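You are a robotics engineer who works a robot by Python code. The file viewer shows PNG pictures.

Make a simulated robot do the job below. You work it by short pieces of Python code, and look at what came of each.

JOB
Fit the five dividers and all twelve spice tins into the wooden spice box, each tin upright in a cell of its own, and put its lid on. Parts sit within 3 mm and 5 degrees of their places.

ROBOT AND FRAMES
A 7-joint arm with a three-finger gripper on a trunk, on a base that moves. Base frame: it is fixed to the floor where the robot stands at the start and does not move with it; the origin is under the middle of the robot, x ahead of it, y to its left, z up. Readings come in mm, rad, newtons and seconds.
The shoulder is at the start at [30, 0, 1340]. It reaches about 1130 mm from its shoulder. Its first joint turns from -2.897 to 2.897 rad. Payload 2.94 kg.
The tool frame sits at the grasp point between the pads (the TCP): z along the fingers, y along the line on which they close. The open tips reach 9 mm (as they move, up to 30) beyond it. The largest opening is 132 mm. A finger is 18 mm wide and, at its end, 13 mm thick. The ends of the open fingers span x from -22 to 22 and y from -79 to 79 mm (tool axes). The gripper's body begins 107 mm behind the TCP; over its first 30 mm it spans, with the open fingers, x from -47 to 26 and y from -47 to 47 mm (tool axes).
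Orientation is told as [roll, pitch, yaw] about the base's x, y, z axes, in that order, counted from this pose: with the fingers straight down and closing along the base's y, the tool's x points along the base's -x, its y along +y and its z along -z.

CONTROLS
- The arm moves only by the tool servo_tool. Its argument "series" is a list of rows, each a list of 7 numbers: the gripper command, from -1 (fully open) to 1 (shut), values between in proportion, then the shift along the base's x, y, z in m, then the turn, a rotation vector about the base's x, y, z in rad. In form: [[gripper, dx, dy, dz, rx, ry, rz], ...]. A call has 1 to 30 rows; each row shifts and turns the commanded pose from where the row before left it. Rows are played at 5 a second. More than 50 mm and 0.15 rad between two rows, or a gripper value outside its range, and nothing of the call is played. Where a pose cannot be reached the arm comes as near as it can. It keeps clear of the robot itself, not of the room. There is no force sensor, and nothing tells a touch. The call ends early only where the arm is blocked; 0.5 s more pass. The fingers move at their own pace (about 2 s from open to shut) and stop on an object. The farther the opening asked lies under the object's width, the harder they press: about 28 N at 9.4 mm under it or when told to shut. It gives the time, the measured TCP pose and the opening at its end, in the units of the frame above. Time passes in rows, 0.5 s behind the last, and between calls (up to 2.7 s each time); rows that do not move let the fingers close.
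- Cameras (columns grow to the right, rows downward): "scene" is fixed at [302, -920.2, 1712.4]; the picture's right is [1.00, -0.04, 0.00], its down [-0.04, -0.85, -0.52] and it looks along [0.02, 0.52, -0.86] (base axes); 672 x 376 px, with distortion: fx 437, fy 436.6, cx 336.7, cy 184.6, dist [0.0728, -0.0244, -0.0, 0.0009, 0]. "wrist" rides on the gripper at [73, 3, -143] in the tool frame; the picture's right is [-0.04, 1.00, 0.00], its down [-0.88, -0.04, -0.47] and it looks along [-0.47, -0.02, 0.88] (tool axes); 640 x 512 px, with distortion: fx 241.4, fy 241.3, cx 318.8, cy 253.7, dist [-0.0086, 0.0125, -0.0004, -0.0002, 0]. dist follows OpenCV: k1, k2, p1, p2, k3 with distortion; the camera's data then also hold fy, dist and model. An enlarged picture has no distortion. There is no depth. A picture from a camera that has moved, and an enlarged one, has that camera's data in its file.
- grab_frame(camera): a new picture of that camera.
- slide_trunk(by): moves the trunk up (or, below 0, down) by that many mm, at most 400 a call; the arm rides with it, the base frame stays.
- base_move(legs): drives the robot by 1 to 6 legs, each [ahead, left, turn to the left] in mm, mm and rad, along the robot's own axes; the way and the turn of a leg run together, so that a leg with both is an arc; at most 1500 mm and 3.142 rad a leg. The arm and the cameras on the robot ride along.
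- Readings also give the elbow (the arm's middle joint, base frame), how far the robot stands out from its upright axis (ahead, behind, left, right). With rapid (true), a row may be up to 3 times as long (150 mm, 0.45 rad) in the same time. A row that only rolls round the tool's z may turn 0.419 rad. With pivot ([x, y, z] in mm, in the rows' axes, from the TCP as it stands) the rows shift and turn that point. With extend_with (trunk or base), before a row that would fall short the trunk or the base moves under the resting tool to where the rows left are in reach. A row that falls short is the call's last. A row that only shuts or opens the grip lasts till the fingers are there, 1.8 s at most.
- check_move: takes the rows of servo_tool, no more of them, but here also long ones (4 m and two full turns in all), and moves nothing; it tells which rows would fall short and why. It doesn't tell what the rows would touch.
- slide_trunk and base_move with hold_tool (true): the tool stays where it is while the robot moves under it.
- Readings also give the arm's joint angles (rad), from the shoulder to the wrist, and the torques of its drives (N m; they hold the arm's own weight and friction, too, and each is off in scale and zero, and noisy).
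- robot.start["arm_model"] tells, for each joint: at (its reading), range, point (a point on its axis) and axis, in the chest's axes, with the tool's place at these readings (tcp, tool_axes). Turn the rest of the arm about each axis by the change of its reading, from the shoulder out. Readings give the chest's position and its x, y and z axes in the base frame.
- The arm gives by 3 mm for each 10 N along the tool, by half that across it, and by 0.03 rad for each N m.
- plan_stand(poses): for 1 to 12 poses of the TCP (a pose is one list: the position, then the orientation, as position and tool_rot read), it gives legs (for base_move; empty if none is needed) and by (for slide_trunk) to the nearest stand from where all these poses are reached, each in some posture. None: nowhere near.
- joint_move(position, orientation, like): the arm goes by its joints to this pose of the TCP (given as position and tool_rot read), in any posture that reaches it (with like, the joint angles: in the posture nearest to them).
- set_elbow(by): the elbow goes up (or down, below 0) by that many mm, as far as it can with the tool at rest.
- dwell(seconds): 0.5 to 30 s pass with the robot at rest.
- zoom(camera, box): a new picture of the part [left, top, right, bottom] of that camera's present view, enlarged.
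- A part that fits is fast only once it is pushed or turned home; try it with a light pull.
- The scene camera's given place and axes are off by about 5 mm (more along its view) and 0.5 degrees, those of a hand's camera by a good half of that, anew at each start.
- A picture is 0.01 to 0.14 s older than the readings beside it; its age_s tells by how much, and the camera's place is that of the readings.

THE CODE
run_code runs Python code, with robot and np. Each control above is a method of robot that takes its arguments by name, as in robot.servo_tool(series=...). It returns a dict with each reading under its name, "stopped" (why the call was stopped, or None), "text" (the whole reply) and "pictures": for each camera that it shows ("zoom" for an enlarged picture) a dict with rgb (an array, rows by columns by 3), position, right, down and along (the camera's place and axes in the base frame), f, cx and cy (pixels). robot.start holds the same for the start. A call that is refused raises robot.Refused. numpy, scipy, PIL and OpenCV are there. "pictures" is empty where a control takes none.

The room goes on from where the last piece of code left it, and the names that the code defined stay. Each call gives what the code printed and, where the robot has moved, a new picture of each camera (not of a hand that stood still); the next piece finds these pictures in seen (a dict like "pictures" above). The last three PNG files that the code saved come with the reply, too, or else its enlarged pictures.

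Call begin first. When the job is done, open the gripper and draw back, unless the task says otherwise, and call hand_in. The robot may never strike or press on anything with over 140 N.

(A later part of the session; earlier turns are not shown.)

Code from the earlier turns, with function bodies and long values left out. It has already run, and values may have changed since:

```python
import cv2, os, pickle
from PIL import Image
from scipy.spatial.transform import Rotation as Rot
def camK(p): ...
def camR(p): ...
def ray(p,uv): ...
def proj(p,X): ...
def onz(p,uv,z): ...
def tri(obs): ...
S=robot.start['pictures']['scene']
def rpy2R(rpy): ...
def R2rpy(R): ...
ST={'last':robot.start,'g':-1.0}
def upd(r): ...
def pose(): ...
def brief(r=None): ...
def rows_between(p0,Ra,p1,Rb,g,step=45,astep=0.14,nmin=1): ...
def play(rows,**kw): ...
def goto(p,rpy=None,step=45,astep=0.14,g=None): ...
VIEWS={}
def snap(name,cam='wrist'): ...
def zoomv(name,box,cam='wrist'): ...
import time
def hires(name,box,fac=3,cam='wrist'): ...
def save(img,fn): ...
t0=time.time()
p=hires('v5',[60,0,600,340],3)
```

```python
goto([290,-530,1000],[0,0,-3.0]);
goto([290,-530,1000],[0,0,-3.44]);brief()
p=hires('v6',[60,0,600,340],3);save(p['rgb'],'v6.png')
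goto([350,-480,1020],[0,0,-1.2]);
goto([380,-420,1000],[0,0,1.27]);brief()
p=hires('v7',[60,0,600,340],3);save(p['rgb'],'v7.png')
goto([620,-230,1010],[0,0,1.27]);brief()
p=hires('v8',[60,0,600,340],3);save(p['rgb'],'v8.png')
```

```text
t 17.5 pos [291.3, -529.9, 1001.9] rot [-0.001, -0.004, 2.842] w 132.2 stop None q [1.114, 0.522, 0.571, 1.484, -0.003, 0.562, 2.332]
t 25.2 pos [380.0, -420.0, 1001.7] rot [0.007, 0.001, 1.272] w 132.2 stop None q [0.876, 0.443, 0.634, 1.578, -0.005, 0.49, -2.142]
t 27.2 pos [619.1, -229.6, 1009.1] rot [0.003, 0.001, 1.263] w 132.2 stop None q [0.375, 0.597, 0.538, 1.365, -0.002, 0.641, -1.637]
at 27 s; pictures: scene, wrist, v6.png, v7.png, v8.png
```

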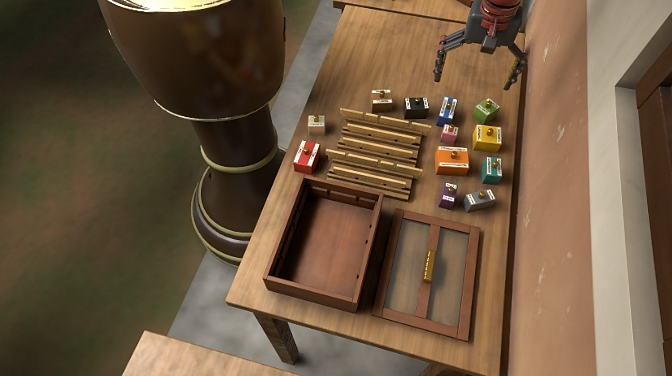

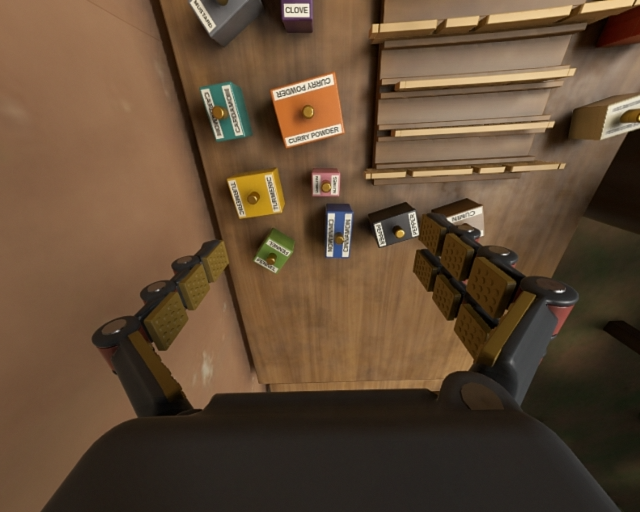

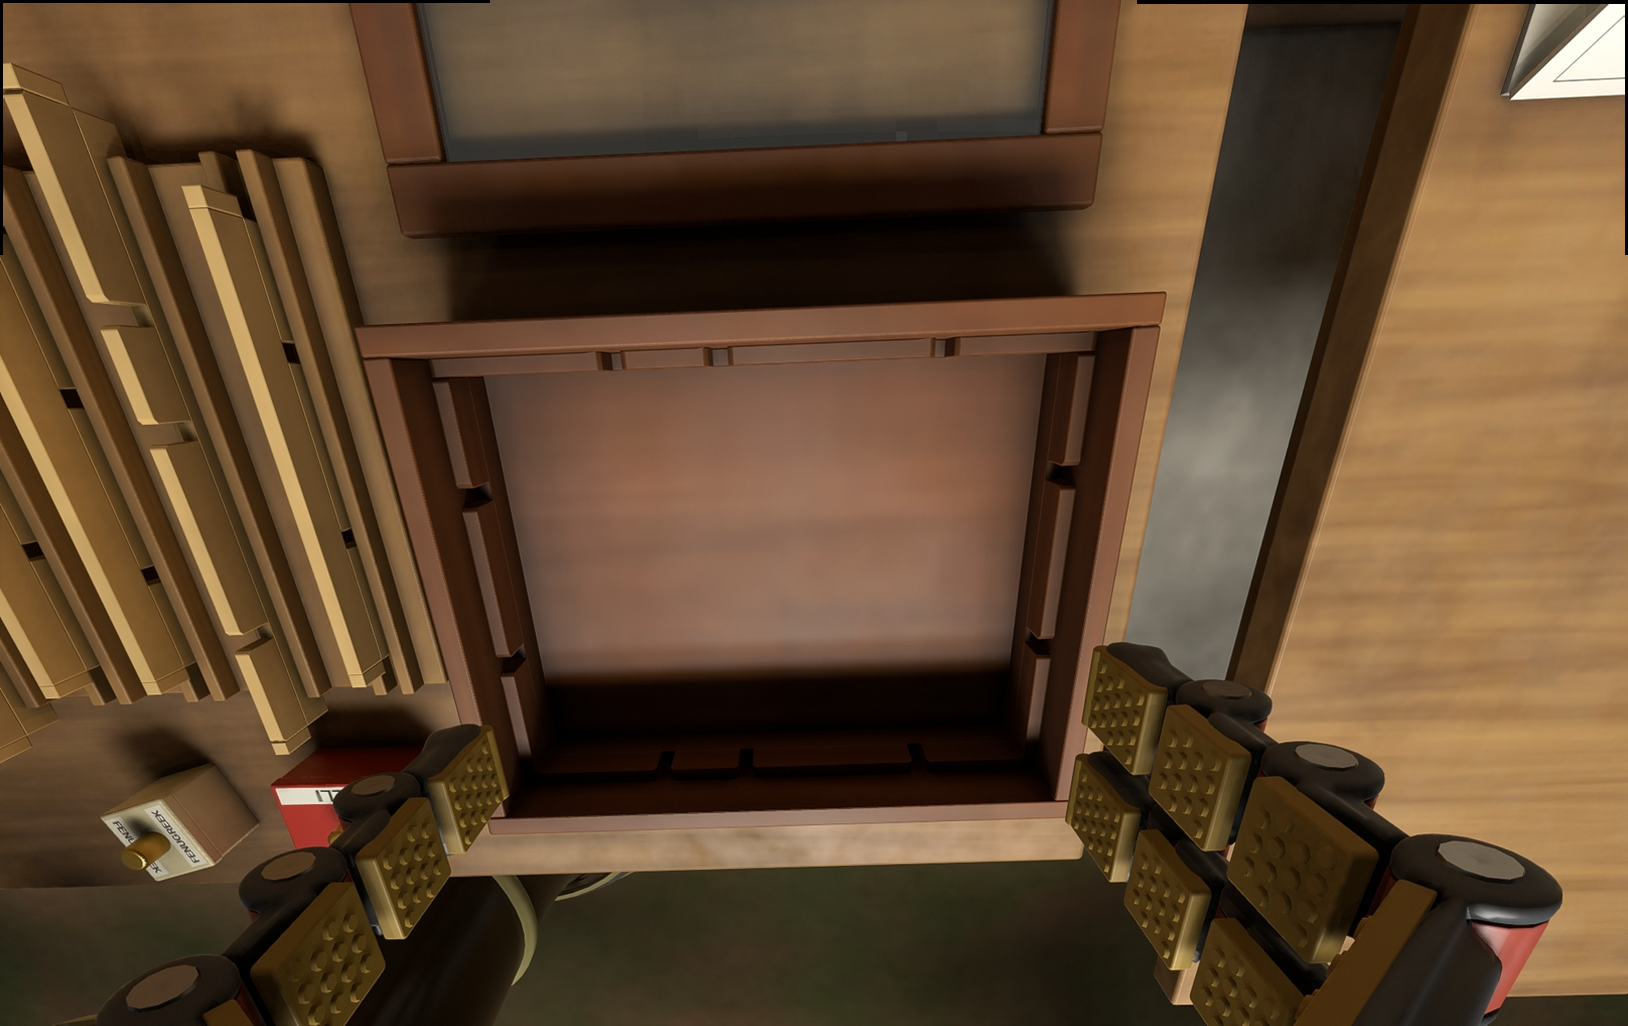

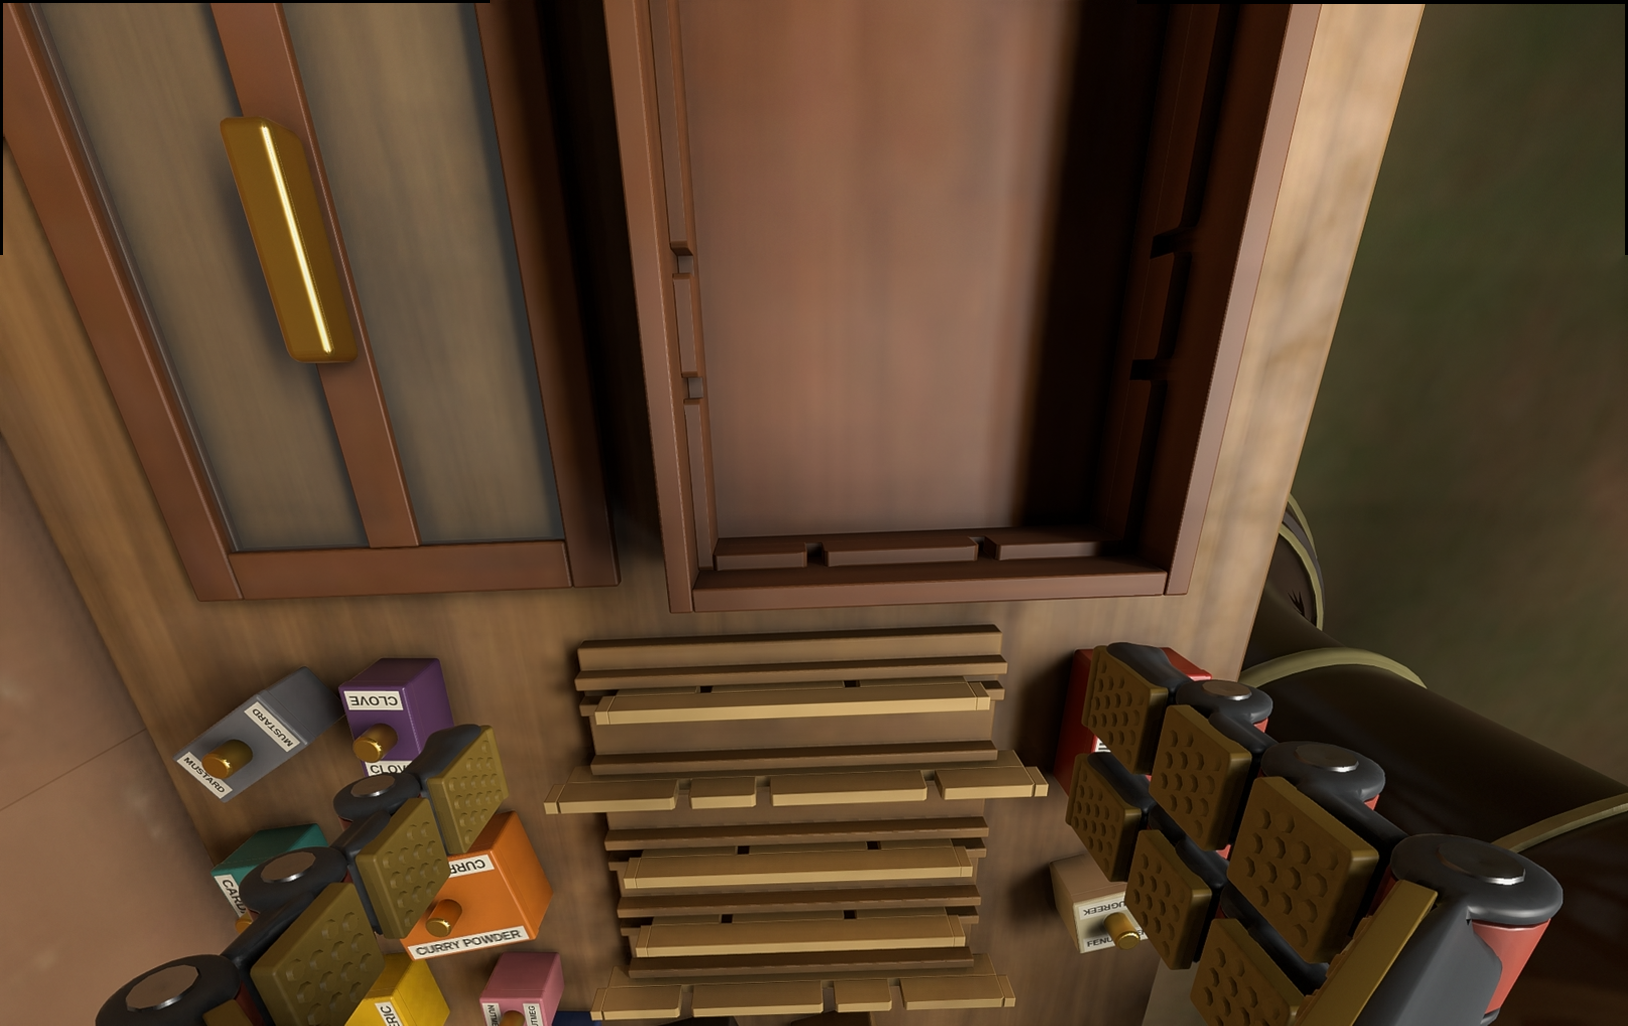

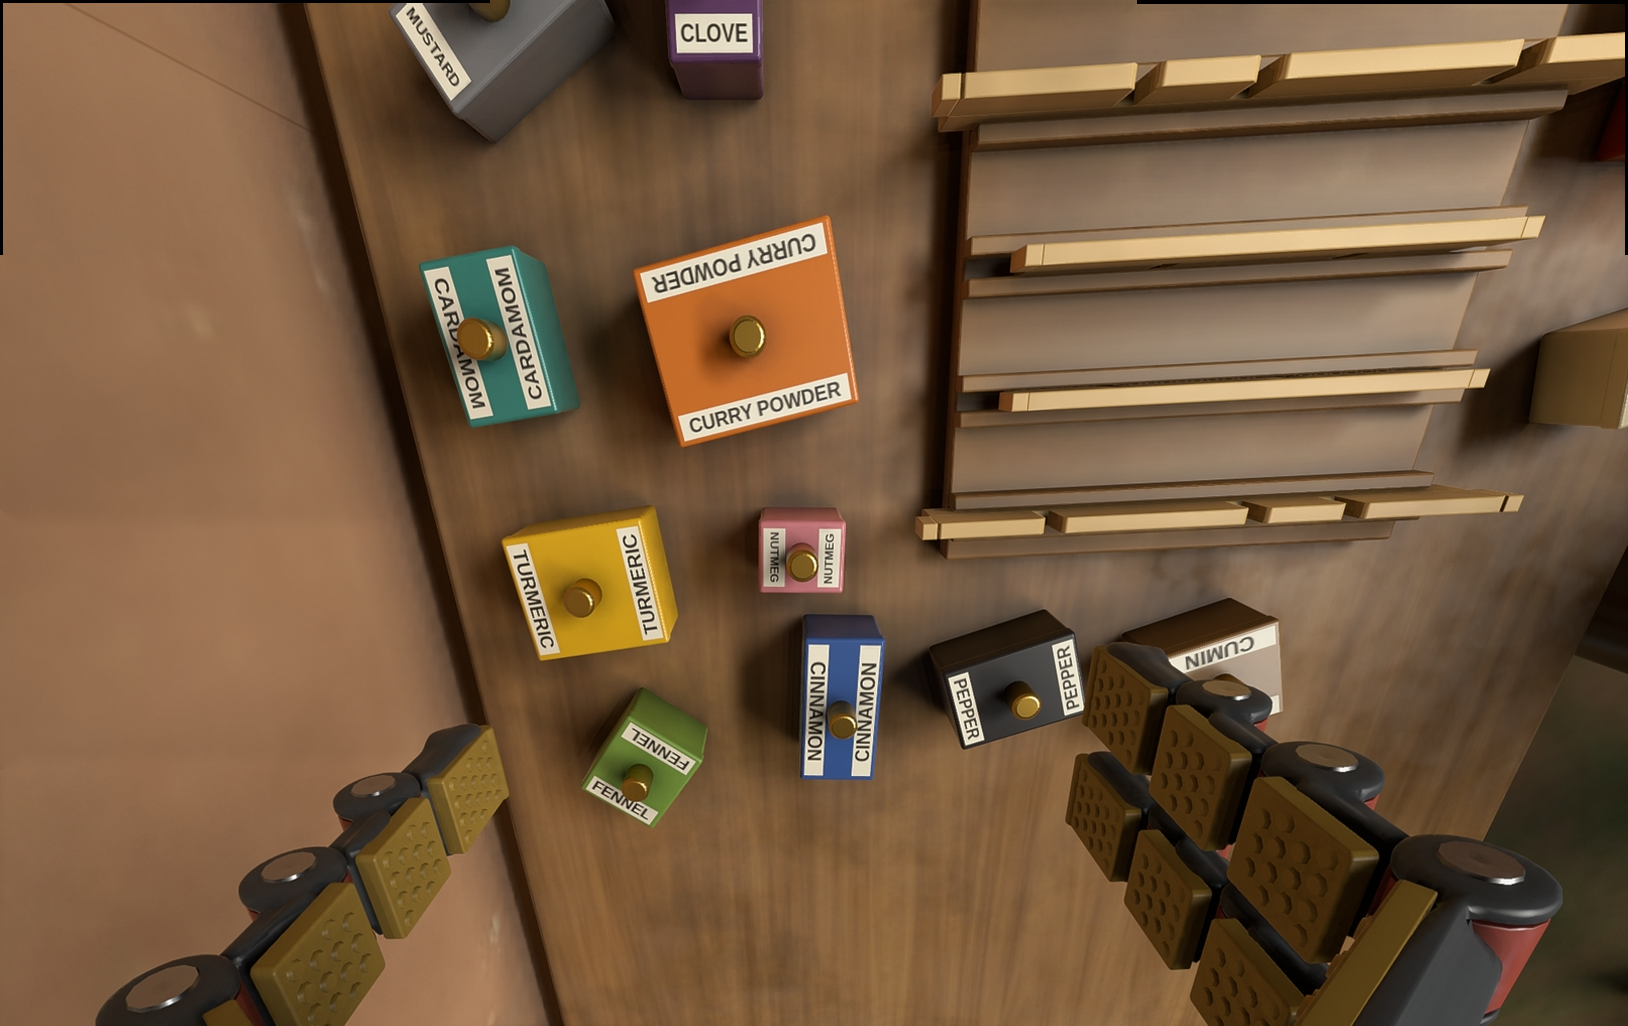

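```python
V=VIEWS
print('box -u+v',tri([(V['v5'],(321,168)),(V['v6'],(491,835)),(V['v7'],(1187,593)),(V['v1'],(415,86)),(V['b0'],(790,79))]))
print('box +u+v',tri([(V['v5'],(989,135)),(V['v6'],(356,328)),(V['v7'],(671,612)),(V['v1'],(538,683)),(V['b0'],(714,597))]))
print('box +u-v',tri([(V['v5'],(934,867)),(V['v6'],(1166,292)),(V['b0'],(175,614))]))
print('box -u-v',tri([(V['v5'],(507,879)),(V['b0'],(62,111))]))
print('curry knob',tri([(V['v2'],(733,578)),(V['v3'],(810,651)),(V['v4'],(1324,630)),(V['v8'],(747,335)),(V['v1'],(905,896))]))
print('curry corner',tri([(V['v2'],(690,661)),(V['v3'],(900,687)),(V['v8'],(635,270)),(V['v1'],(859,939))]))
print('div end',tri([(V['v2'],(913,374)),(V['v3'],(631,471)),(V['v4'],(1194,449)),(V['v8'],(924,528)),(V['v1'],(1052,781))]))
def ortho(p,z,x0,x1,y0,y1,s=3,ang=0.,org=(0,0)):
    # image: right = +a axis, up = +b axis
    a=np.arange(x0,x1,1/s);b=np.arange(y1,y0,-1/s)
    A,B=np.meshgrid(a,b);c,sn=np.cos(ang),np.sin(ang)
    X=np.stack([org[0]+c*A-sn*B,org[1]+sn*A+c*B,np.full_like(A,z)],-1)
    Xc=(X-p['position'])@camR(p).T
    xn,yn=Xc[...,0]/Xc[...,2],Xc[...,1]/Xc[...,2]
    if 'dist' in p:
        d=p['dist'];r2=xn**2+yn**2;k=1+d[0]*r2+d[1]*r2**2
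        xn,yn=xn*k+2*d[2]*xn*yn+d[3]*(r2+2*xn*xn),yn*k+d[2]*(r2+2*yn*yn)+2*d[3]*xn*yn
    mx=(p['f']*xn+p['cx']).astype(np.float32);my=(p.get('fy',p['f'])*yn+p['cy']).astype(np.float32)
    mx[Xc[...,2]<1]=-10
    return cv2.remap(p['rgb'],mx,my,cv2.INTER_CUBIC)
for n in ['v0','v1','v2','v3','v4','v5','v6','v7','v8']:
    p=V[n];t,R=p['tcp']
    print(n,R.T@(p['position']-t),(camR(p)@R).ravel())
```

```text
box -u+v (array([ 239.414, -373.055,  877.394]), [20.49712490730071, 10.615587170621621, 11.28736290799547, 18.239347909396162, 5.471891791038628])
box +u+v (array([ 420.209, -430.249,  877.204]), [19.695523773706675, 18.56326891704481, 11.71626490764454, 8.045424030217017, 5.719136530405688])
box +u-v (array([ 342.835, -665.163,  889.388]), [2.886613675038796, 4.703960565127179, 0.6627104140804105])
box -u-v (array([ 167.654, -610.594,  885.172]), [2.110574378215095, 2.602911731124841])
curry knob (array([ 600.805, -316.029,  856.936]), [6.268190091614064, 7.555841933474695, 7.620375933719578, 8.227355665622625, 3.204648925193546])
curry corner (array([ 631.478, -348.134,  845.123]), [3.148520589080349, 8.073848224218185, 9.146294317050723, 2.636357203507167])
div end (array([ 558.811, -230.508,  851.887]), [2.7797135111202653, 9.229625345000173, 8.807798523766468, 5.681957447946037, 1.9650519348848354])
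v0 [  74.856    4.564 -142.659] [-0.046  0.999  0.003 -0.879 -0.039 -0.476 -0.475 -0.024  0.88 ]
v1 [  73.187    3.869 -141.348] [-0.039  0.999 -0.    -0.879 -0.034 -0.476 -0.476 -0.019  0.879]
v2 [  74.85     3.851 -142.414] [-0.042  0.999 -0.002 -0.878 -0.037 -0.477 -0.476 -0.018  0.879]
v3 [  74.618    2.479 -142.652] [-0.043  0.999 -0.002 -0.879 -0.039 -0.475 -0.475 -0.019  0.88 ]
v4 [  73.971    1.542 -141.842] [-0.042  0.999  0.001 -0.879 -0.036 -0.475 -0.474 -0.021  0.88 ]
v5 [  74.403    3.35  -140.326] [-0.045  0.999  0.001 -0.877 -0.039 -0.478 -0.477 -0.023  0.878]
v6 [  73.251    1.652 -141.696] [-0.043  0.999 -0.001 -0.878 -0.038 -0.476 -0.476 -0.02   0.879]
v7 [  71.399    4.05  -141.504] [-0.044  0.999  0.    -0.878 -0.039 -0.477 -0.477 -0.021  0.879]
v8 [  73.851    3.544 -142.716] [-0.042  0.999  0.    -0.879 -0.037 -0.475 -0.475 -0.02   0.88 ]
at 27 s; pictures: none, as the robot has not moved
```

```python
from scipy.optimize import least_squares
names=['v0','v1','v2','v3','v4','v5','v6','v7','v8']
sift=cv2.SIFT_create(nfeatures=6000,contrastThreshold=0.02)
FE={}
for n in names:
    p=V[n];o=ortho(p,845,100,850,-750,-50,s=3)
    g=cv2.cvtColor(o,cv2.COLOR_RGB2GRAY)
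    k,d=sift.detectAndCompute(g,None)
    xy=np.array([q.pt for q in k]);XY=np.c_[100+xy[:,0]/3,-50-xy[:,1]/3,np.full(len(xy),845.)]
    FE[n]=(XY,proj(p,XY),d,np.array([q.angle for q in k]),np.array([q.size for q in k]))
pairs=[]
for i,a in enumerate(names):
    for b in names[i+1:]:
        A,B=FE[a],FE[b]
        D=np.linalg.norm(A[0][:,None,:2]-B[0][None,:,:2],axis=2)
        da=np.abs((A[3][:,None]-B[3][None]+180)%360-180)
        dd=np.sqrt(np.maximum((A[2]**2).sum(1)[:,None]+(B[2]**2).sum(1)[None]-2*A[2]@B[2].T,0))
        dd[(D>14)|(da>15)]=1e4
        j=dd.argmin(1);m=dd.min(1);s2=np.partition(dd,1,axis=1)[:,1]
        ok=(m<130)&(m<0.6*s2)&(dd.argmin(0)[j]==np.arange(len(j)))&(A[4]<14)
        for ii in np.where(ok)[0]: pairs.append((a,A[1][ii],b,B[1][j[ii]]))
        if ok.sum():print(a,b,ok.sum(),end='; ')
print(len(pairs))
```

```text
v0 v1 135; v0 v2 53; v0 v3 86; v0 v4 151; v0 v5 28; v0 v6 50; v0 v7 86; v0 v8 81; v1 v2 208; v1 v3 235; v1 v4 288; v1 v5 6; v1 v6 14; v1 v7 87; v1 v8 204; v2 v3 676; v2 v4 466; v2 v6 1; v2 v7 93; v2 v8 723; v3 v4 552; v3 v6 10; v3 v7 62; v3 v8 739; v4 v6 17; v4 v7 29; v4 v8 397; v5 v6 8; v5 v7 56; v6 v7 62; v7 v8 37; 5640
at 27 s; pictures: none, as the robot has not moved
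```

```python
hand={'A':[('v5',(321,168)),('v6',(491,835)),('v7',(1187,593)),('v1',(415,86))],
'B':[('v5',(989,135)),('v6',(356,328)),('v7',(671,612)),('v1',(538,683))],
'C':[('v5',(934,867)),('v6',(1166,292))]}
def normpt(p,uv): 
    uv=np.array(uv,float); return np.stack([(uv[...,0]-p['cx'])/p['f'],(uv[...,1]-p['cy'])/p['f']],-1)
idx={n:i for i,n in enumerate(names)}
PA=np.array([idx[a] for a,_,_,_ in pairs]);PB=np.array([idx[b] for _,_,b,_ in pairs])
NA=np.array([normpt(V[a],u) for a,u,_,_ in pairs]);NB=np.array([normpt(V[b],u) for _,_,b,u in pairs])
def orth(M):
    U,_,Vt=np.linalg.svd(M);return U@Vt
C0=np.array([V[n]['position'] for n in names],float);RC0=np.array([orth(camR(V[n]).T) for n in names])
def cams(x):
    Rh=Rot.from_rotvec(x[3:6]).as_matrix();per=x[9:].reshape(-1,6)
    Rc=Rot.from_rotvec(per[:,3:]).as_matrix()@RC0@Rh
    C=C0+RC0@x[:3]+per[:,:3]
    return C,Rc
def epi(x):
    C,Rc=cams(x);fs=1+x[6]
    va=np.einsum('nij,nj->ni',Rc[PA],np.c_[NA/fs,np.ones(len(NA))]);vb=np.einsum('nij,nj->ni',Rc[PB],np.c_[NB/fs,np.ones(len(NB))])
    va/=np.linalg.norm(va,axis=1,keepdims=True);vb/=np.linalg.norm(vb,axis=1,keepdims=True)
    n=np.cross(va,vb);n/=np.linalg.norm(n,axis=1,keepdims=True)
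    return (n*(C[PB]-C[PA])).sum(1)
def res(x,w,sp=0.7,sr=0.0015,sf=1e-4):
    per=x[9:].reshape(-1,6)
    return np.r_[epi(x)*w/0.15,(per[:,:3]/sp).ravel(),(per[:,3:]/sr).ravel(),x[:3]/5,x[3:6]/0.02,x[6]/sf,x[7:9]]
x=np.zeros(9+6*len(names));w=np.ones(len(PA))
xs=np.r_[1,1,1,.003,.003,.003,.003,1,1,np.tile([1,1,1,.003,.003,.003],len(names))]
print('init',np.median(np.abs(epi(x))))
for it,sc in enumerate([2,1,0.5,0.25,0.15,0.1]):
    w=1/np.sqrt(1+(epi(x)/sc)**2)**2
    x=least_squares(res,x,args=(w,),x_scale=xs).x
    print(np.median(np.abs(epi(x))))
print(x[:3],x[3:6]*1000,x[6]);print(x[9:].reshape(-1,6)*[1,1,1,1000,1000,1000])
x2=least_squares(res,x,args=(w,0.7,0.0015,0.02),x_scale=xs).x
print(np.median(np.abs(epi(x2))),x2[:3],x2[3:6]*1000,x2[6]);print(x2[9:].reshape(-1,6)*[1,1,1,1000,1000,1000])
```

```text
init 2.8244780076636067
0.1666965355666758
0.039476109976272156
0.03700634063395669
0.03662733671904861
0.036102834279384655
0.03596977112128641
[-1.133 -1.612 -1.128] [ 3.714 -1.426 -0.912] 6.40540309268465e-05
[[ 0.315  0.479 -0.847  0.736 -0.664  0.888]
 [ 0.075  0.475  1.035 -0.778  0.556 -0.307]
 [ 0.374 -0.513 -0.169 -0.618 -0.525  0.021]
 [-0.656  0.032 -0.345 -0.17   0.922  1.094]
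 [-0.146  0.201  0.415 -0.651 -1.436 -0.521]
 [ 0.302  0.023  0.463  1.138  0.602  0.297]
 [-0.179  0.027 -0.02  -0.336 -0.137 -1.193]
 [-0.066 -0.737 -0.476 -0.801  0.444 -0.37 ]
 [-0.019  0.013 -0.055  0.591 -0.024  0.085]]
0.03526491171063398 [-1.151 -1.711 -1.171] [ 3.56  -1.349 -0.985] 0.0005720392699823782
[[ 0.361  0.509 -0.841  0.704 -0.648  0.949]
 [ 0.076  0.457  1.038 -0.755  0.565 -0.263]
 [ 0.369 -0.498 -0.161 -0.637 -0.45  -0.002]
 [-0.647  0.047 -0.355 -0.217  1.04   1.06 ]
 [-0.12   0.227  0.415 -0.811 -1.323 -0.518]
 [ 0.234 -0.015  0.465  1.258  0.292  0.278]
 [-0.175  0.034 -0.025 -0.282 -0.204 -1.244]
 [-0.052 -0.761 -0.462 -0.772  0.429 -0.341]
 [-0.046 -0.001 -0.075  0.645 -0.003  0.074]]
at 27 s; pictures: none, as the robot has not moved
```

```python
HE=x[:6].copy()
def setcam(p,C,Rc):
    p['position']=np.array(C);p['right'],p['down'],p['along']=Rc[:,0].copy(),Rc[:,1].copy(),Rc[:,2].copy()
def fix(p):
    if 'raw' in p: return p
    Rc=orth(camR(p).T);p['raw']=(np.array(p['position'],float),Rc)
    setcam(p,p['position']+Rc@HE[:3],Rc@Rot.from_rotvec(HE[3:]).as_matrix());return p
C,Rc=cams(x)
for i,n in enumerate(names):
    V[n]['raw']=(C0[i],RC0[i]);setcam(V[n],C[i],Rc[i])
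    t,R=V[n]['tcp'];print(n,R.T@(C[i]-t),Rot.from_matrix(R.T@Rc[i]).as_rotvec()*1000)
for k,o in hand.items(): print(k,tri([(V[n],u) for n,u in o]))
print('box -u-v',onz(V['v5'],(507,879),877))
print('curry knob',tri([(V['v2'],(733,578)),(V['v3'],(810,651)),(V['v4'],(1324,630)),(V['v8'],(747,335)),(V['v1'],(905,896))]))
print('curry corner',tri([(V['v2'],(690,661)),(V['v3'],(900,687)),(V['v8'],(635,270)),(V['v1'],(859,939))]))
print('div end',tri([(V['v2'],(913,374)),(V['v3'],(631,471)),(V['v4'],(1194,449)),(V['v8'],(924,528)),(V['v1'],(1052,781))]))
e=epi(x);P3=np.array([tri([(V[a],u),(V[b],v)])[0] for (a,u,b,v),ee in zip(pairs,e) if abs(ee)<0.15])
h,ed=np.histogram(P3[:,2],bins=np.arange(760,900,0.5))
print([(ed[i],h[i]) for i in range(len(h)) if h[i]>8])
```

```text
v0 [  76.696    4.069 -142.038] [-376.746 -399.487 1578.649]
v1 [  75.256    3.284 -142.61 ] [-378.088 -397.232 1573.757]
v2 [  76.34     2.421 -142.466] [-380.774 -397.583 1576.26 ]
v3 [  76.459    0.794 -142.531] [-378.846 -396.167 1576.579]
v4 [  76.12     0.295 -142.487] [-377.91  -396.277 1576.883]
v5 [  76.519    2.587 -141.011] [-377.515 -400.935 1577.965]
v6 [  75.073    0.631 -141.898] [-379.235 -397.432 1578.64 ]
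v7 [  74.126    2.846 -141.25 ] [-378.924 -398.605 1578.68 ]
v8 [  75.845    2.517 -142.888] [-378.202 -397.2   1576.952]
A (array([ 238.072, -372.55 ,  875.748]), [1.9618475119146448, 1.166600249355041, 0.8929018321268342, 1.4298696825252708])
B (array([ 420.032, -430.435,  875.463]), [1.6861514459868794, 1.7141356429447556, 1.0440952239085628, 0.5681242991384421])
C (array([ 343.598, -671.349,  875.894]), [0.06621826240553372, 0.10067460053468683])
box -u-v [ 161.922 -612.505  877.   ]
curry knob (array([ 600.677, -316.683,  852.403]), [0.985948973226593, 0.6408543440298474, 2.4076088779439635, 1.3199073173270914, 2.769356020927494])
curry corner (array([ 631.473, -350.022,  839.068]), [0.27801850225636665, 1.5095699725039993, 0.9834762531896465, 0.6833351607864483])
div end (array([ 557.996, -229.821,  847.609]), [5.512048197340047, 2.758688164524907, 1.7988954291430366, 1.9619255072471102, 1.8488493712993064])
[(np.float64(839.5), np.int64(32)), (np.float64(840.0), np.int64(639)), (np.float64(840.5), np.int64(4053)), (np.float64(841.0), np.int64(113)), (np.float64(841.5), np.int64(11)), (np.float64(849.5), np.int64(20)), (np.float64(850.0), np.int64(81)), (np.float64(850.5), np.int64(18))]
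at 27 s; pictures: none, as the robot has not moved
```

```python
from PIL import ImageDraw
def gam(im,g=0.6): return (255*(im/255.)**g).astype(np.uint8)
def crop(p,box,s=4,g=0.7,tick=20):
    l,t,r,b=box;im=cv2.resize(gam(p['rgb'][t:b,l:r],g),None,fx=s,fy=s,interpolation=cv2.INTER_CUBIC)
    im=np.ascontiguousarray(im)
    for xx in range((l//tick+1)*tick,r,tick):
        X=int((xx-l+.5)*s);cv2.line(im,(X,0),(X,8),(0,255,255),1);cv2.putText(im,str(xx),(X-14,20),0,0.38,(0,255,255),1)
    for yy in range((t//tick+1)*tick,b,tick):
        Y=int((yy-t+.5)*s);cv2.line(im,(0,Y),(8,Y),(0,255,255),1);cv2.putText(im,str(yy),(10,Y+4),0,0.38,(0,255,255),1)
    return im
def grid(ims,nc):
    h=max(i.shape[0] for i in ims);w=max(i.shape[1] for i in ims);nr=-(-len(ims)//nc)
    o=np.zeros((nr*(h+4),nc*(w+4),3),np.uint8)
    for k,i in enumerate(ims): o[k//nc*(h+4):k//nc*(h+4)+i.shape[0],k%nc*(w+4):k%nc*(w+4)+i.shape[1]]=i
    return o
BO=np.array([290.8,-521.95]);BA=np.radians(-17.62)
def Rz(a): return np.array([[np.cos(a),-np.sin(a),0],[np.sin(a),np.cos(a),0],[0,0,1]])
def b2w(P): return np.array(P,float)@Rz(BA).T+[*BO,0]
def w2b(P): return (np.array(P,float)-[*BO,0])@Rz(BA)
save(grid([crop(V['v5'],(760,120,1000,300),3),crop(V['v7'],(650,480,890,660),3),crop(V['v6'],(340,300,580,520),3),crop(V['v1'],(280,560,600,700),2)],2),'c.png')
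save(crop(V['v6'],(0,40,460,460),3),'d.png')
```

```text
at 27 s; pictures: c.png, d.png
```

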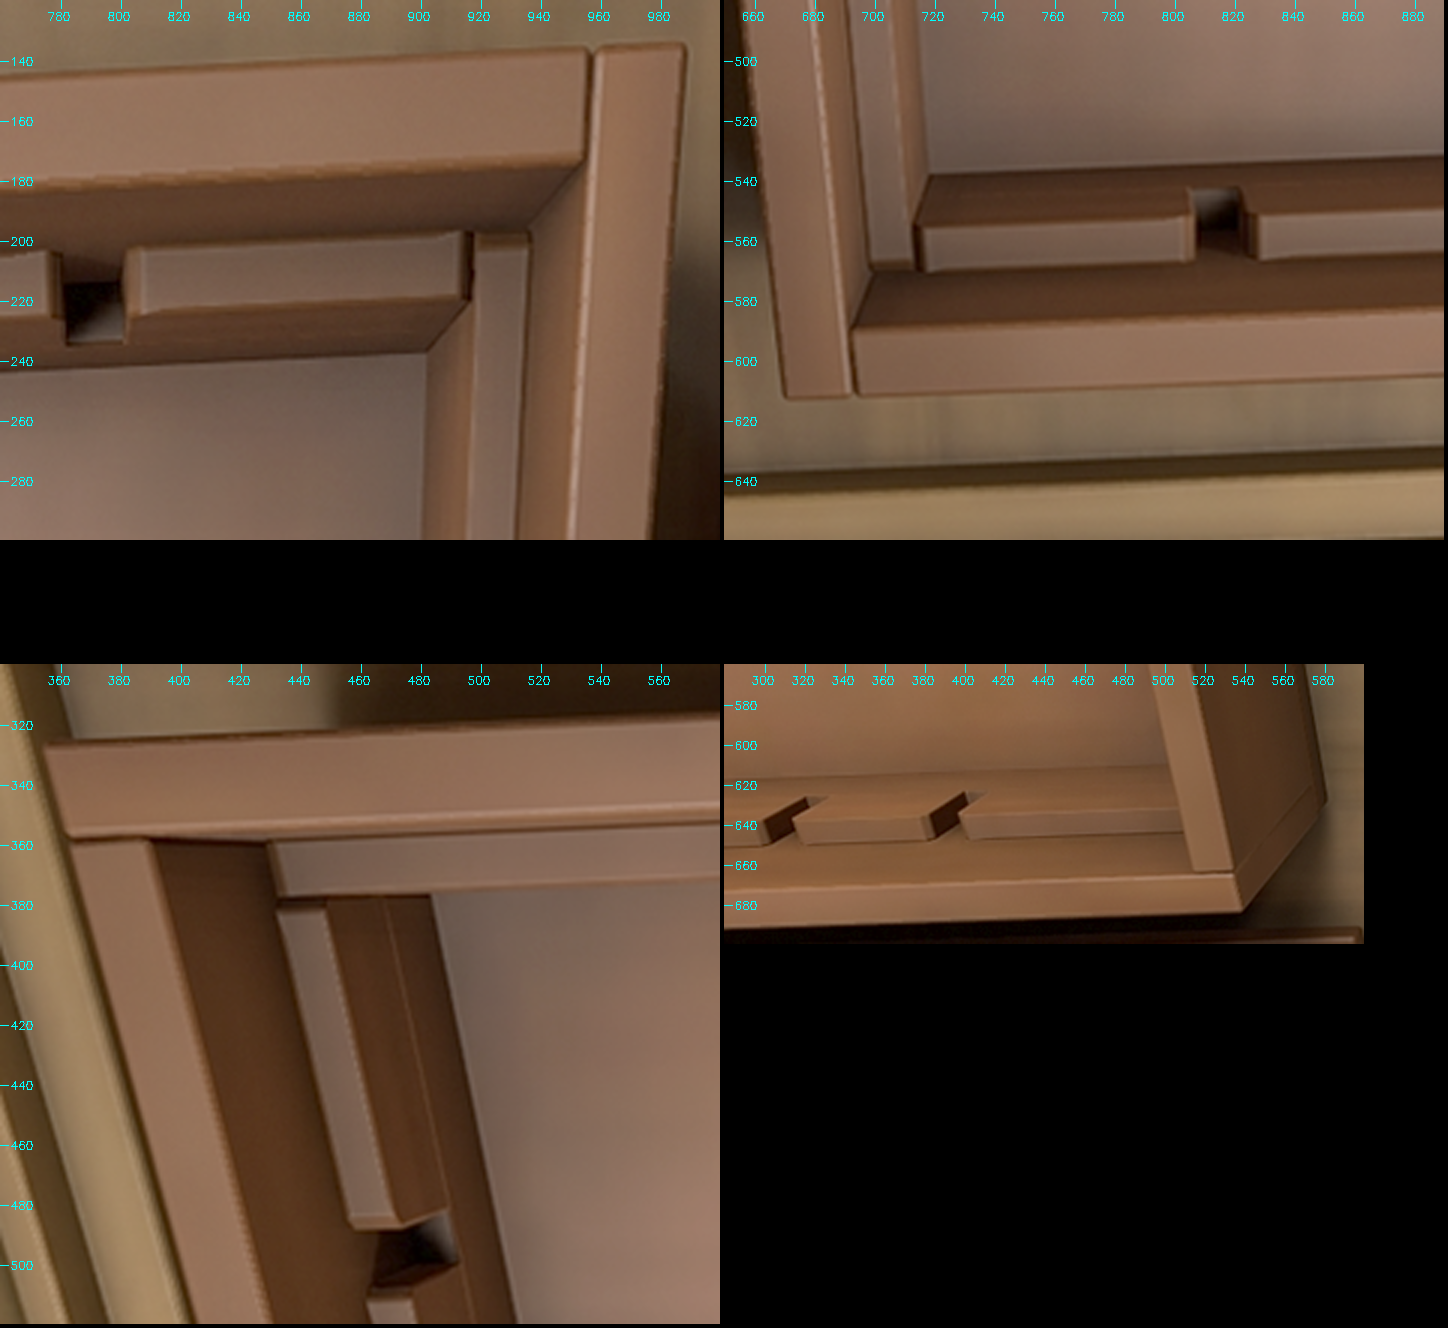

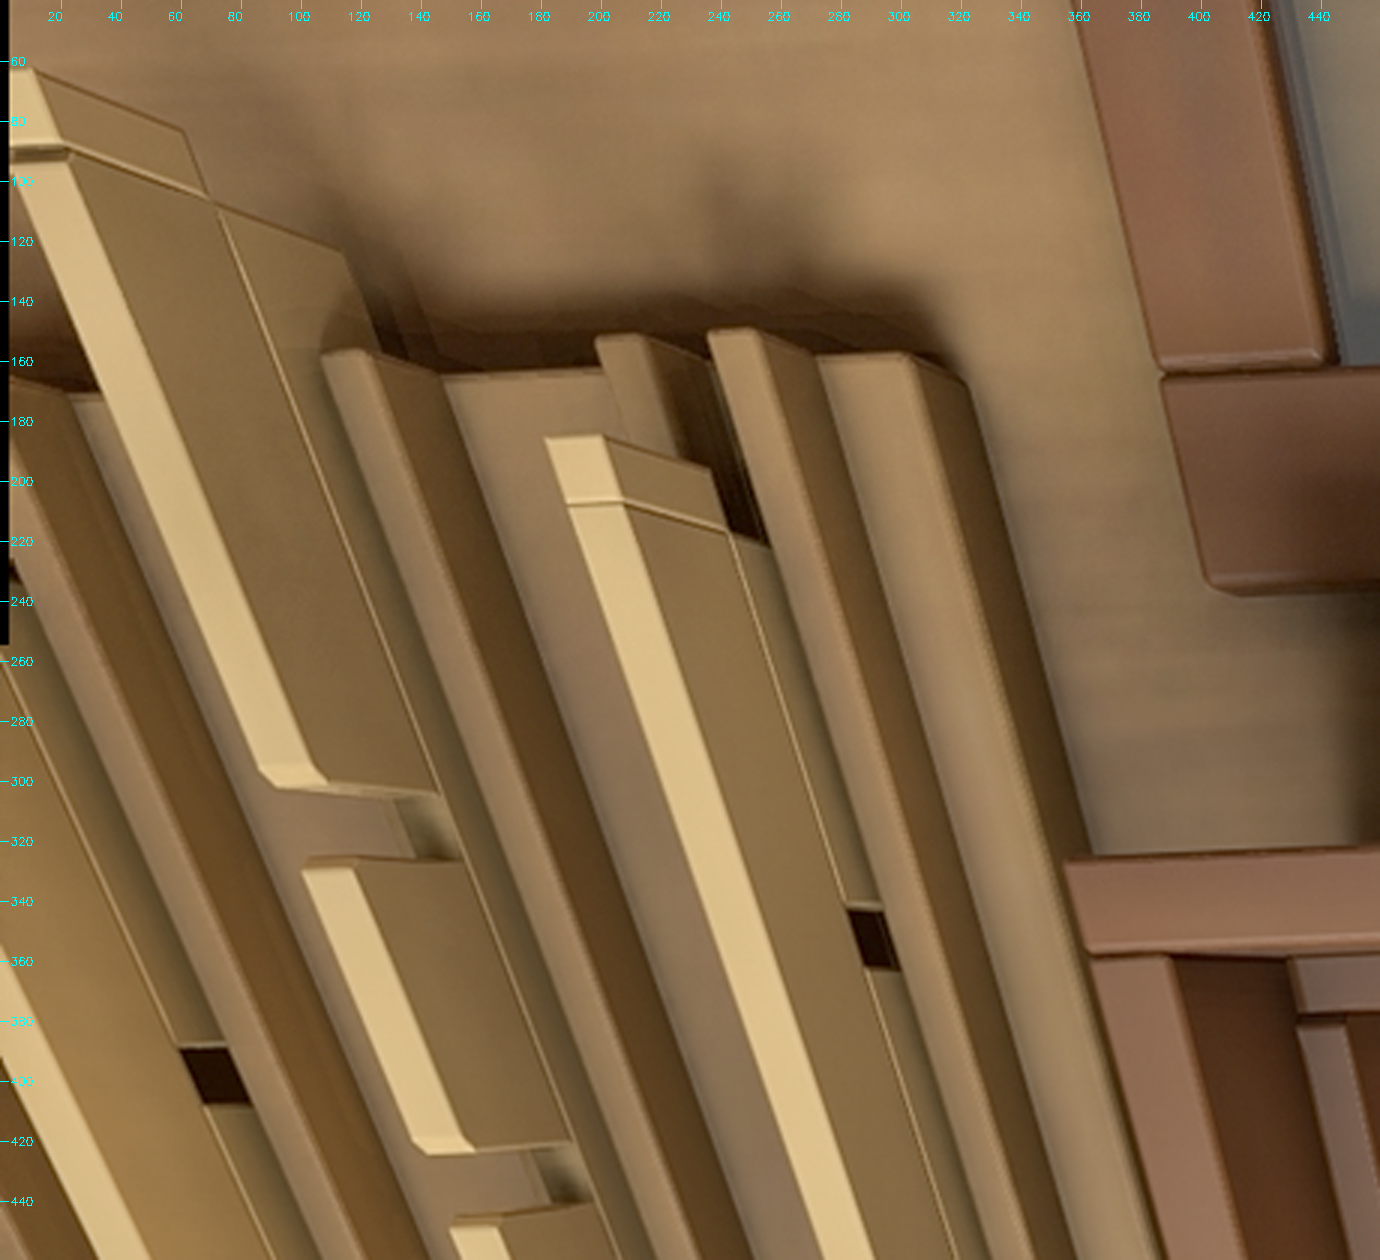

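```python
def T(*o):
    X,e=tri([(V[n],u) for n,u in o]);return w2b(X),np.round(e,1)
print('floor corner',T(('v5',(901.5,236.5)),('v7',(718.5,537.3)),('v6',(482.5,376.5))))
print('liner corner',T(('v5',(917,219)),('v7',(713.5,555)),('v6',(449,378))))
print('liner/wall corner',T(('v5',(936,197)),('v7',(698,568))))
print('rim inner',T(('v5',(954,173)),('v7',(693,588)),('v6',(389,358))))
print('rim outer',T(('v5',(988,134)),('v7',(669.5,612.5)),('v6',(354,326)),('v1',(538.5,683))))
print('notch bottom',T(('v5',(801.5,234)),('v7',(804.5,542)),('v6',(488,481))))
for z in (785,790,795,800): print(z,w2b(onz(V['v1'],(580.5,628),z)))
def bortho(p,z,u0,u1,v0,v1,s=4,g=0.6,tick=10):
    im=np.ascontiguousarray(gam(ortho(p,z,u0,u1,v0,v1,s,BA,BO),g))
    for u in range(int(np.ceil(u0/tick))*tick,int(u1),tick):
        X=int(round((u-u0)*s));cv2.line(im,(X,0),(X,6),(0,255,255),1);cv2.putText(im,str(u),(X-12,18),0,0.33,(0,255,255),1)
    for v in range(int(np.ceil(v0/tick))*tick,int(v1),tick):
        Y=int(round((v1-v)*s));cv2.line(im,(0,Y),(6,Y),(0,255,255),1);cv2.putText(im,str(v),(8,Y+4),0,0.33,(0,255,255),1)
    return im
```

```text
floor corner (array([ 80.71 , 111.927, 812.974]), array([0. , 0.1, 0.1]))
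liner corner (array([ 80.597, 112.065, 846.777]), array([1.2, 1. , 0.8]))
liner/wall corner (array([ 87.419, 118.091, 843.072]), array([0.2, 0.1]))
rim inner (array([ 86.465, 118.018, 875.547]), array([1. , 1. , 0.4]))
rim outer (array([ 95.702, 126.608, 875.377]), array([0.5, 0.4, 0.1, 0.1]))
notch bottom (array([ 43.674, 111.74 , 830.874]), array([0.2, 0.2, 0.4]))
785 [ 99.943 121.102 785.   ]
790 [ 98.427 122.61  790.   ]
795 [ 96.911 124.118 795.   ]
800 [ 95.395 125.625 800.   ]
at 27 s; pictures: none, as the robot has not moved
```

```python
save(grid([bortho(V['v5'],846.5,-105,105,-135,135,4),bortho(V['v6'],846.5,-105,105,-135,135,4,g=0.5)],2),'c.png')
save(bortho(V['v4'],850.2,-90,220,150,380,5,g=0.8),'d.png')
save(bortho(V['v1'],850.2,-90,220,150,380,5,g=0.8),'e.png')
```

```text
at 27 s; pictures: c.png, d.png, e.png
```

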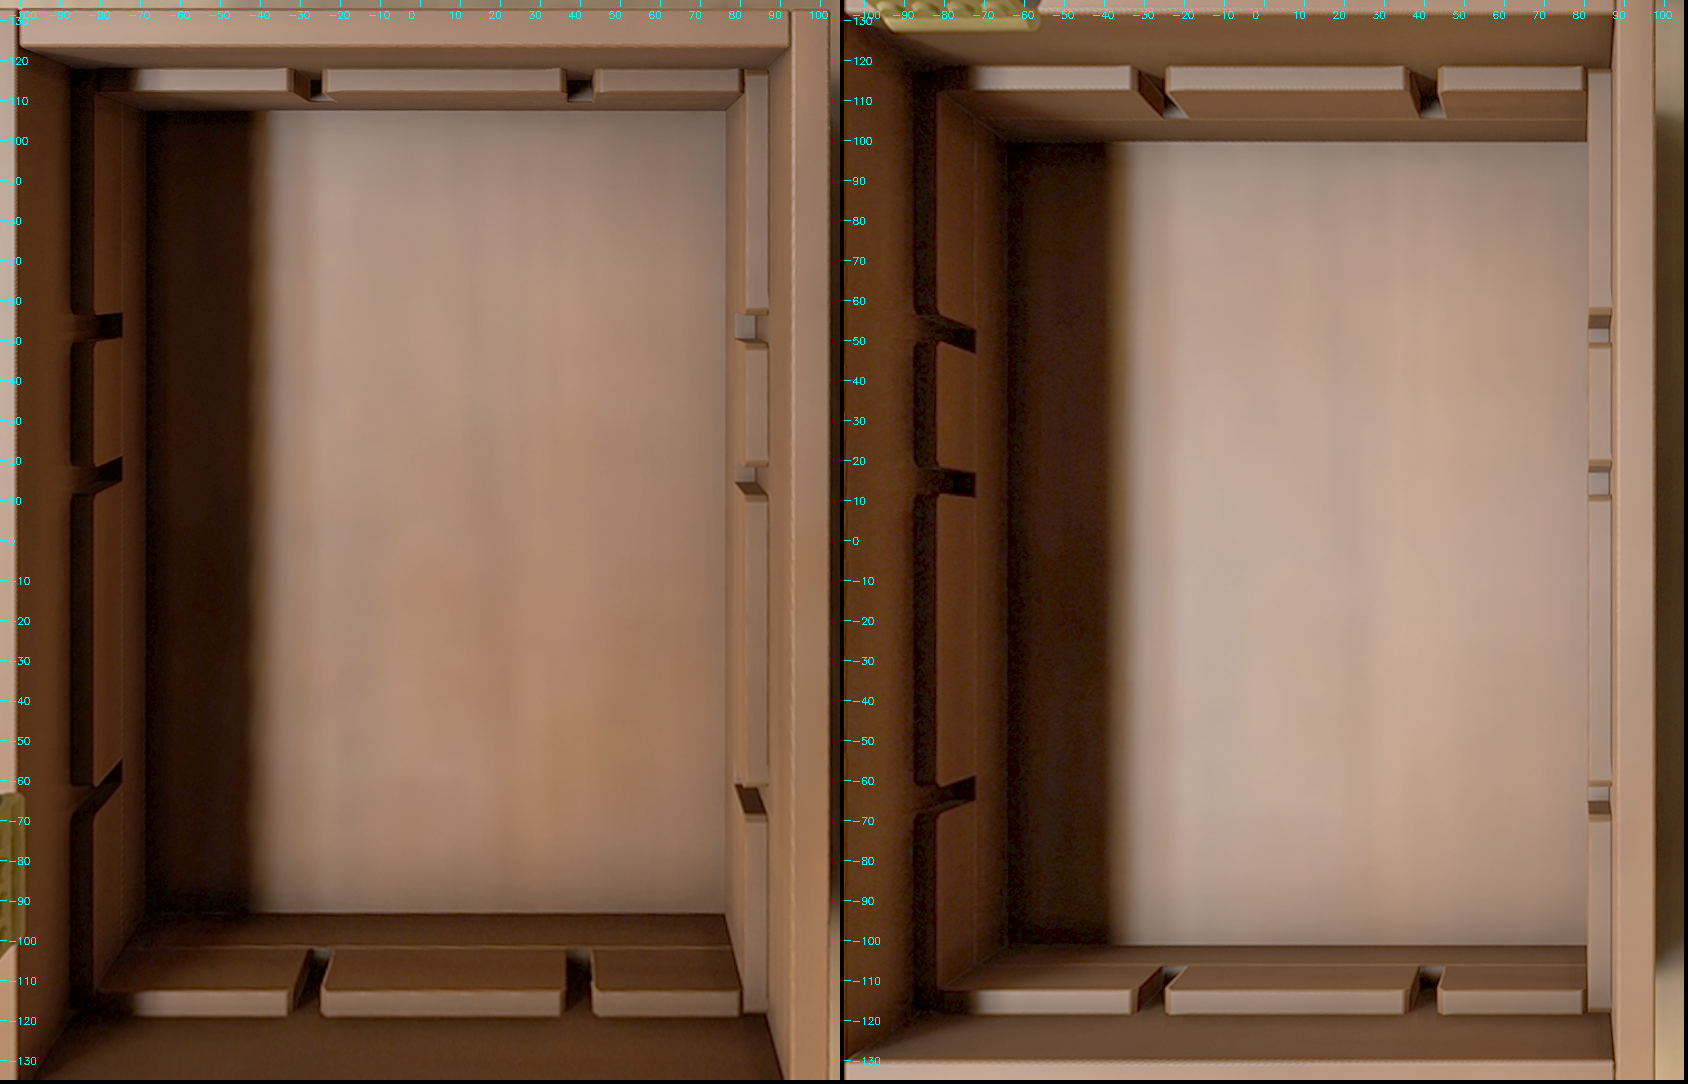

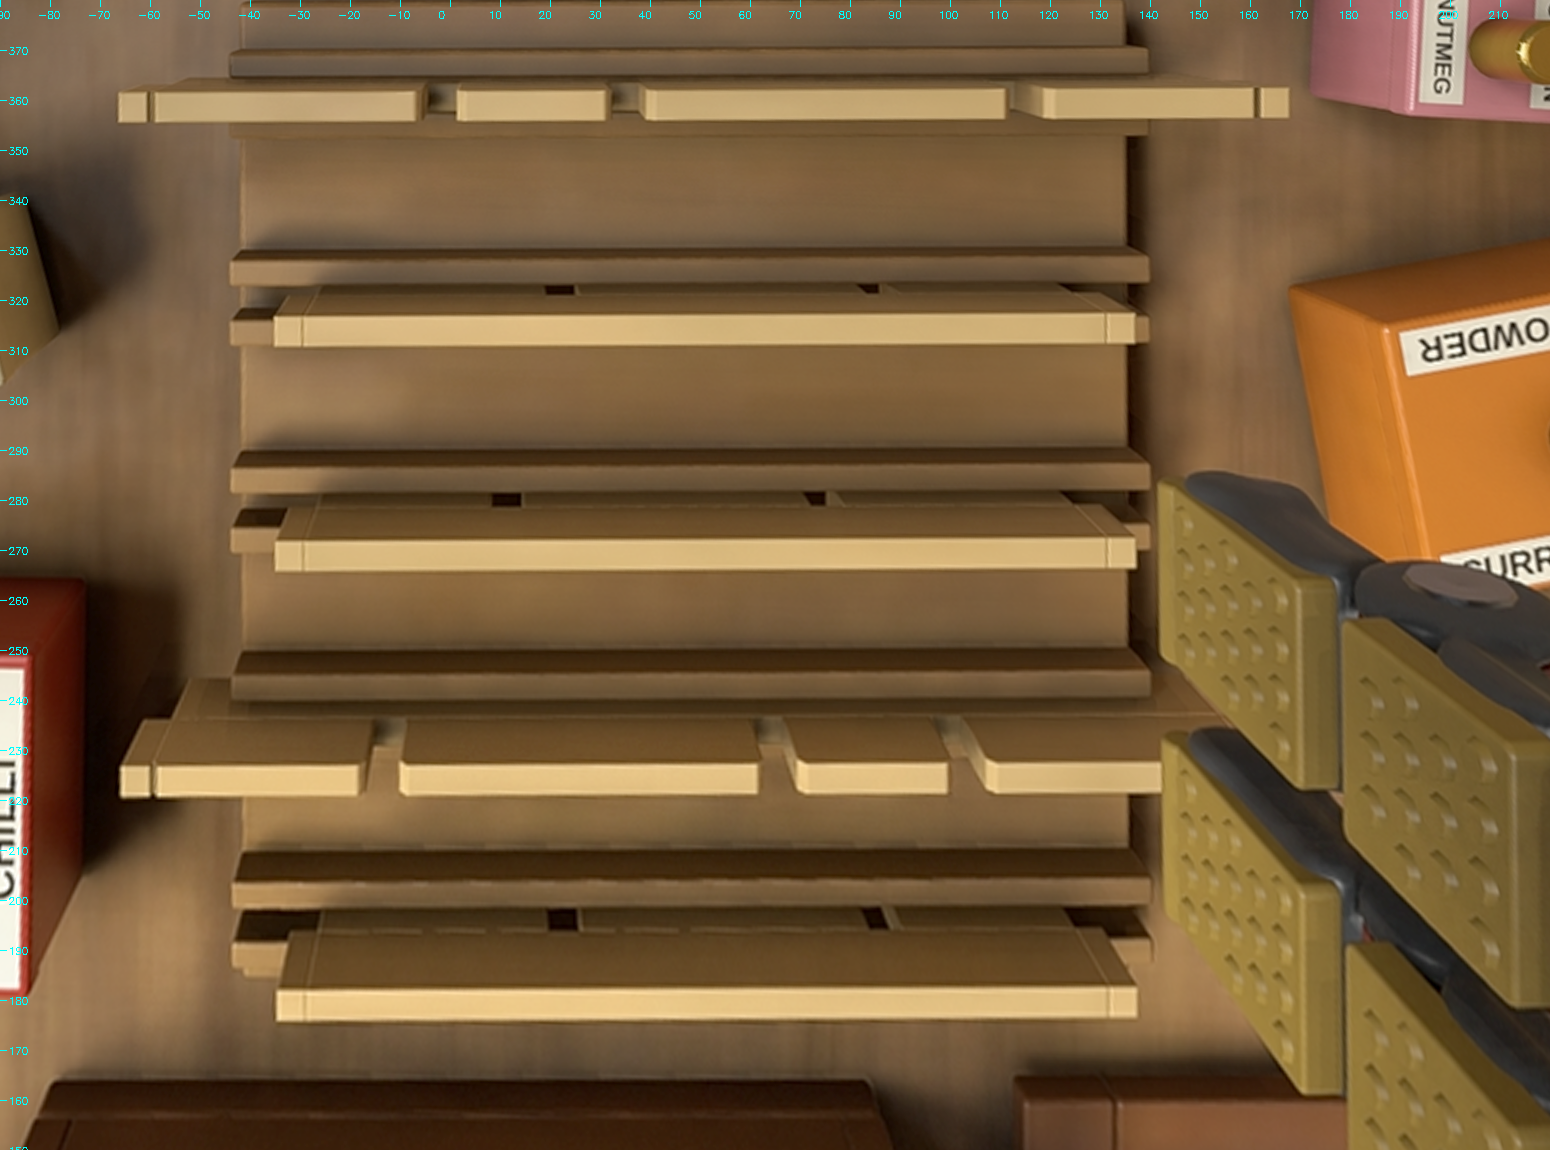

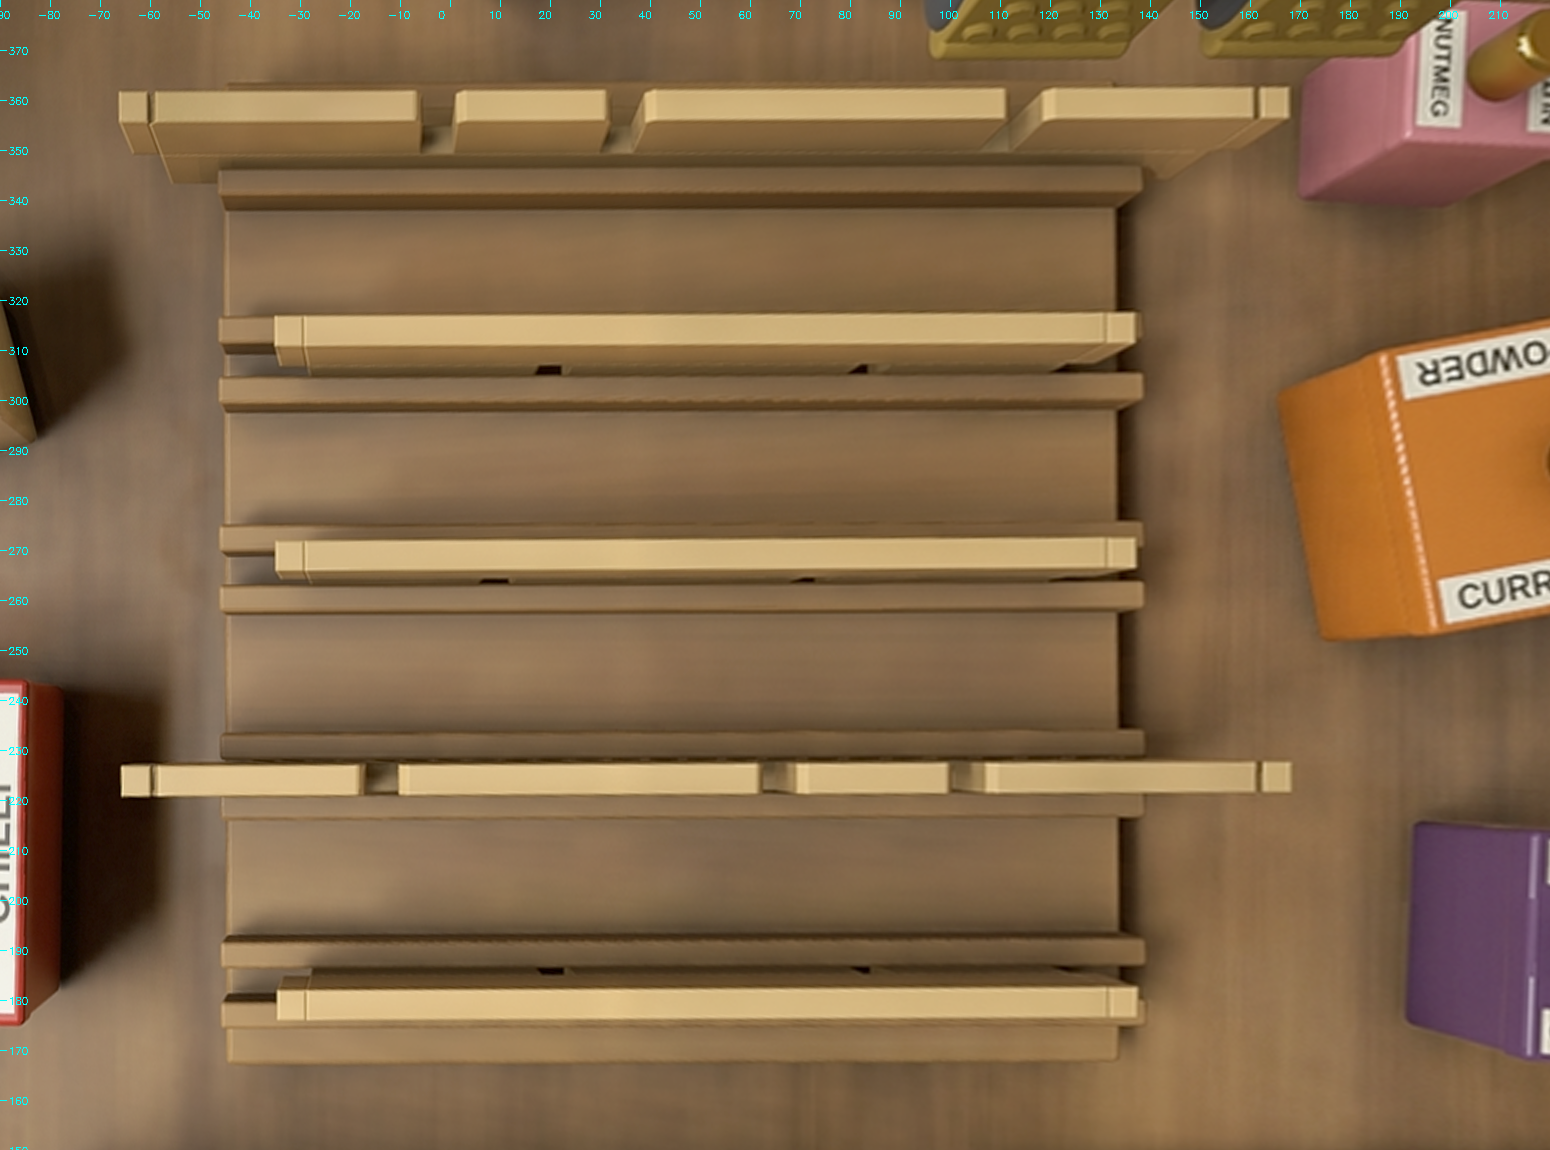

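```python
save(grid([bortho(V['v3'],840.2,150,360,140,520,4,g=0.8),bortho(V['v8'],840.2,150,360,140,520,4,g=0.8)],2),'c.png')
save(grid([bortho(V['v4'],840.2,-150,170,380,490,4,g=0.8),bortho(V['v0'],840.2,-170,150,160,380,4,g=0.8)],1),'d.png')
```

```text
at 27 s; pictures: c.png, d.png
```

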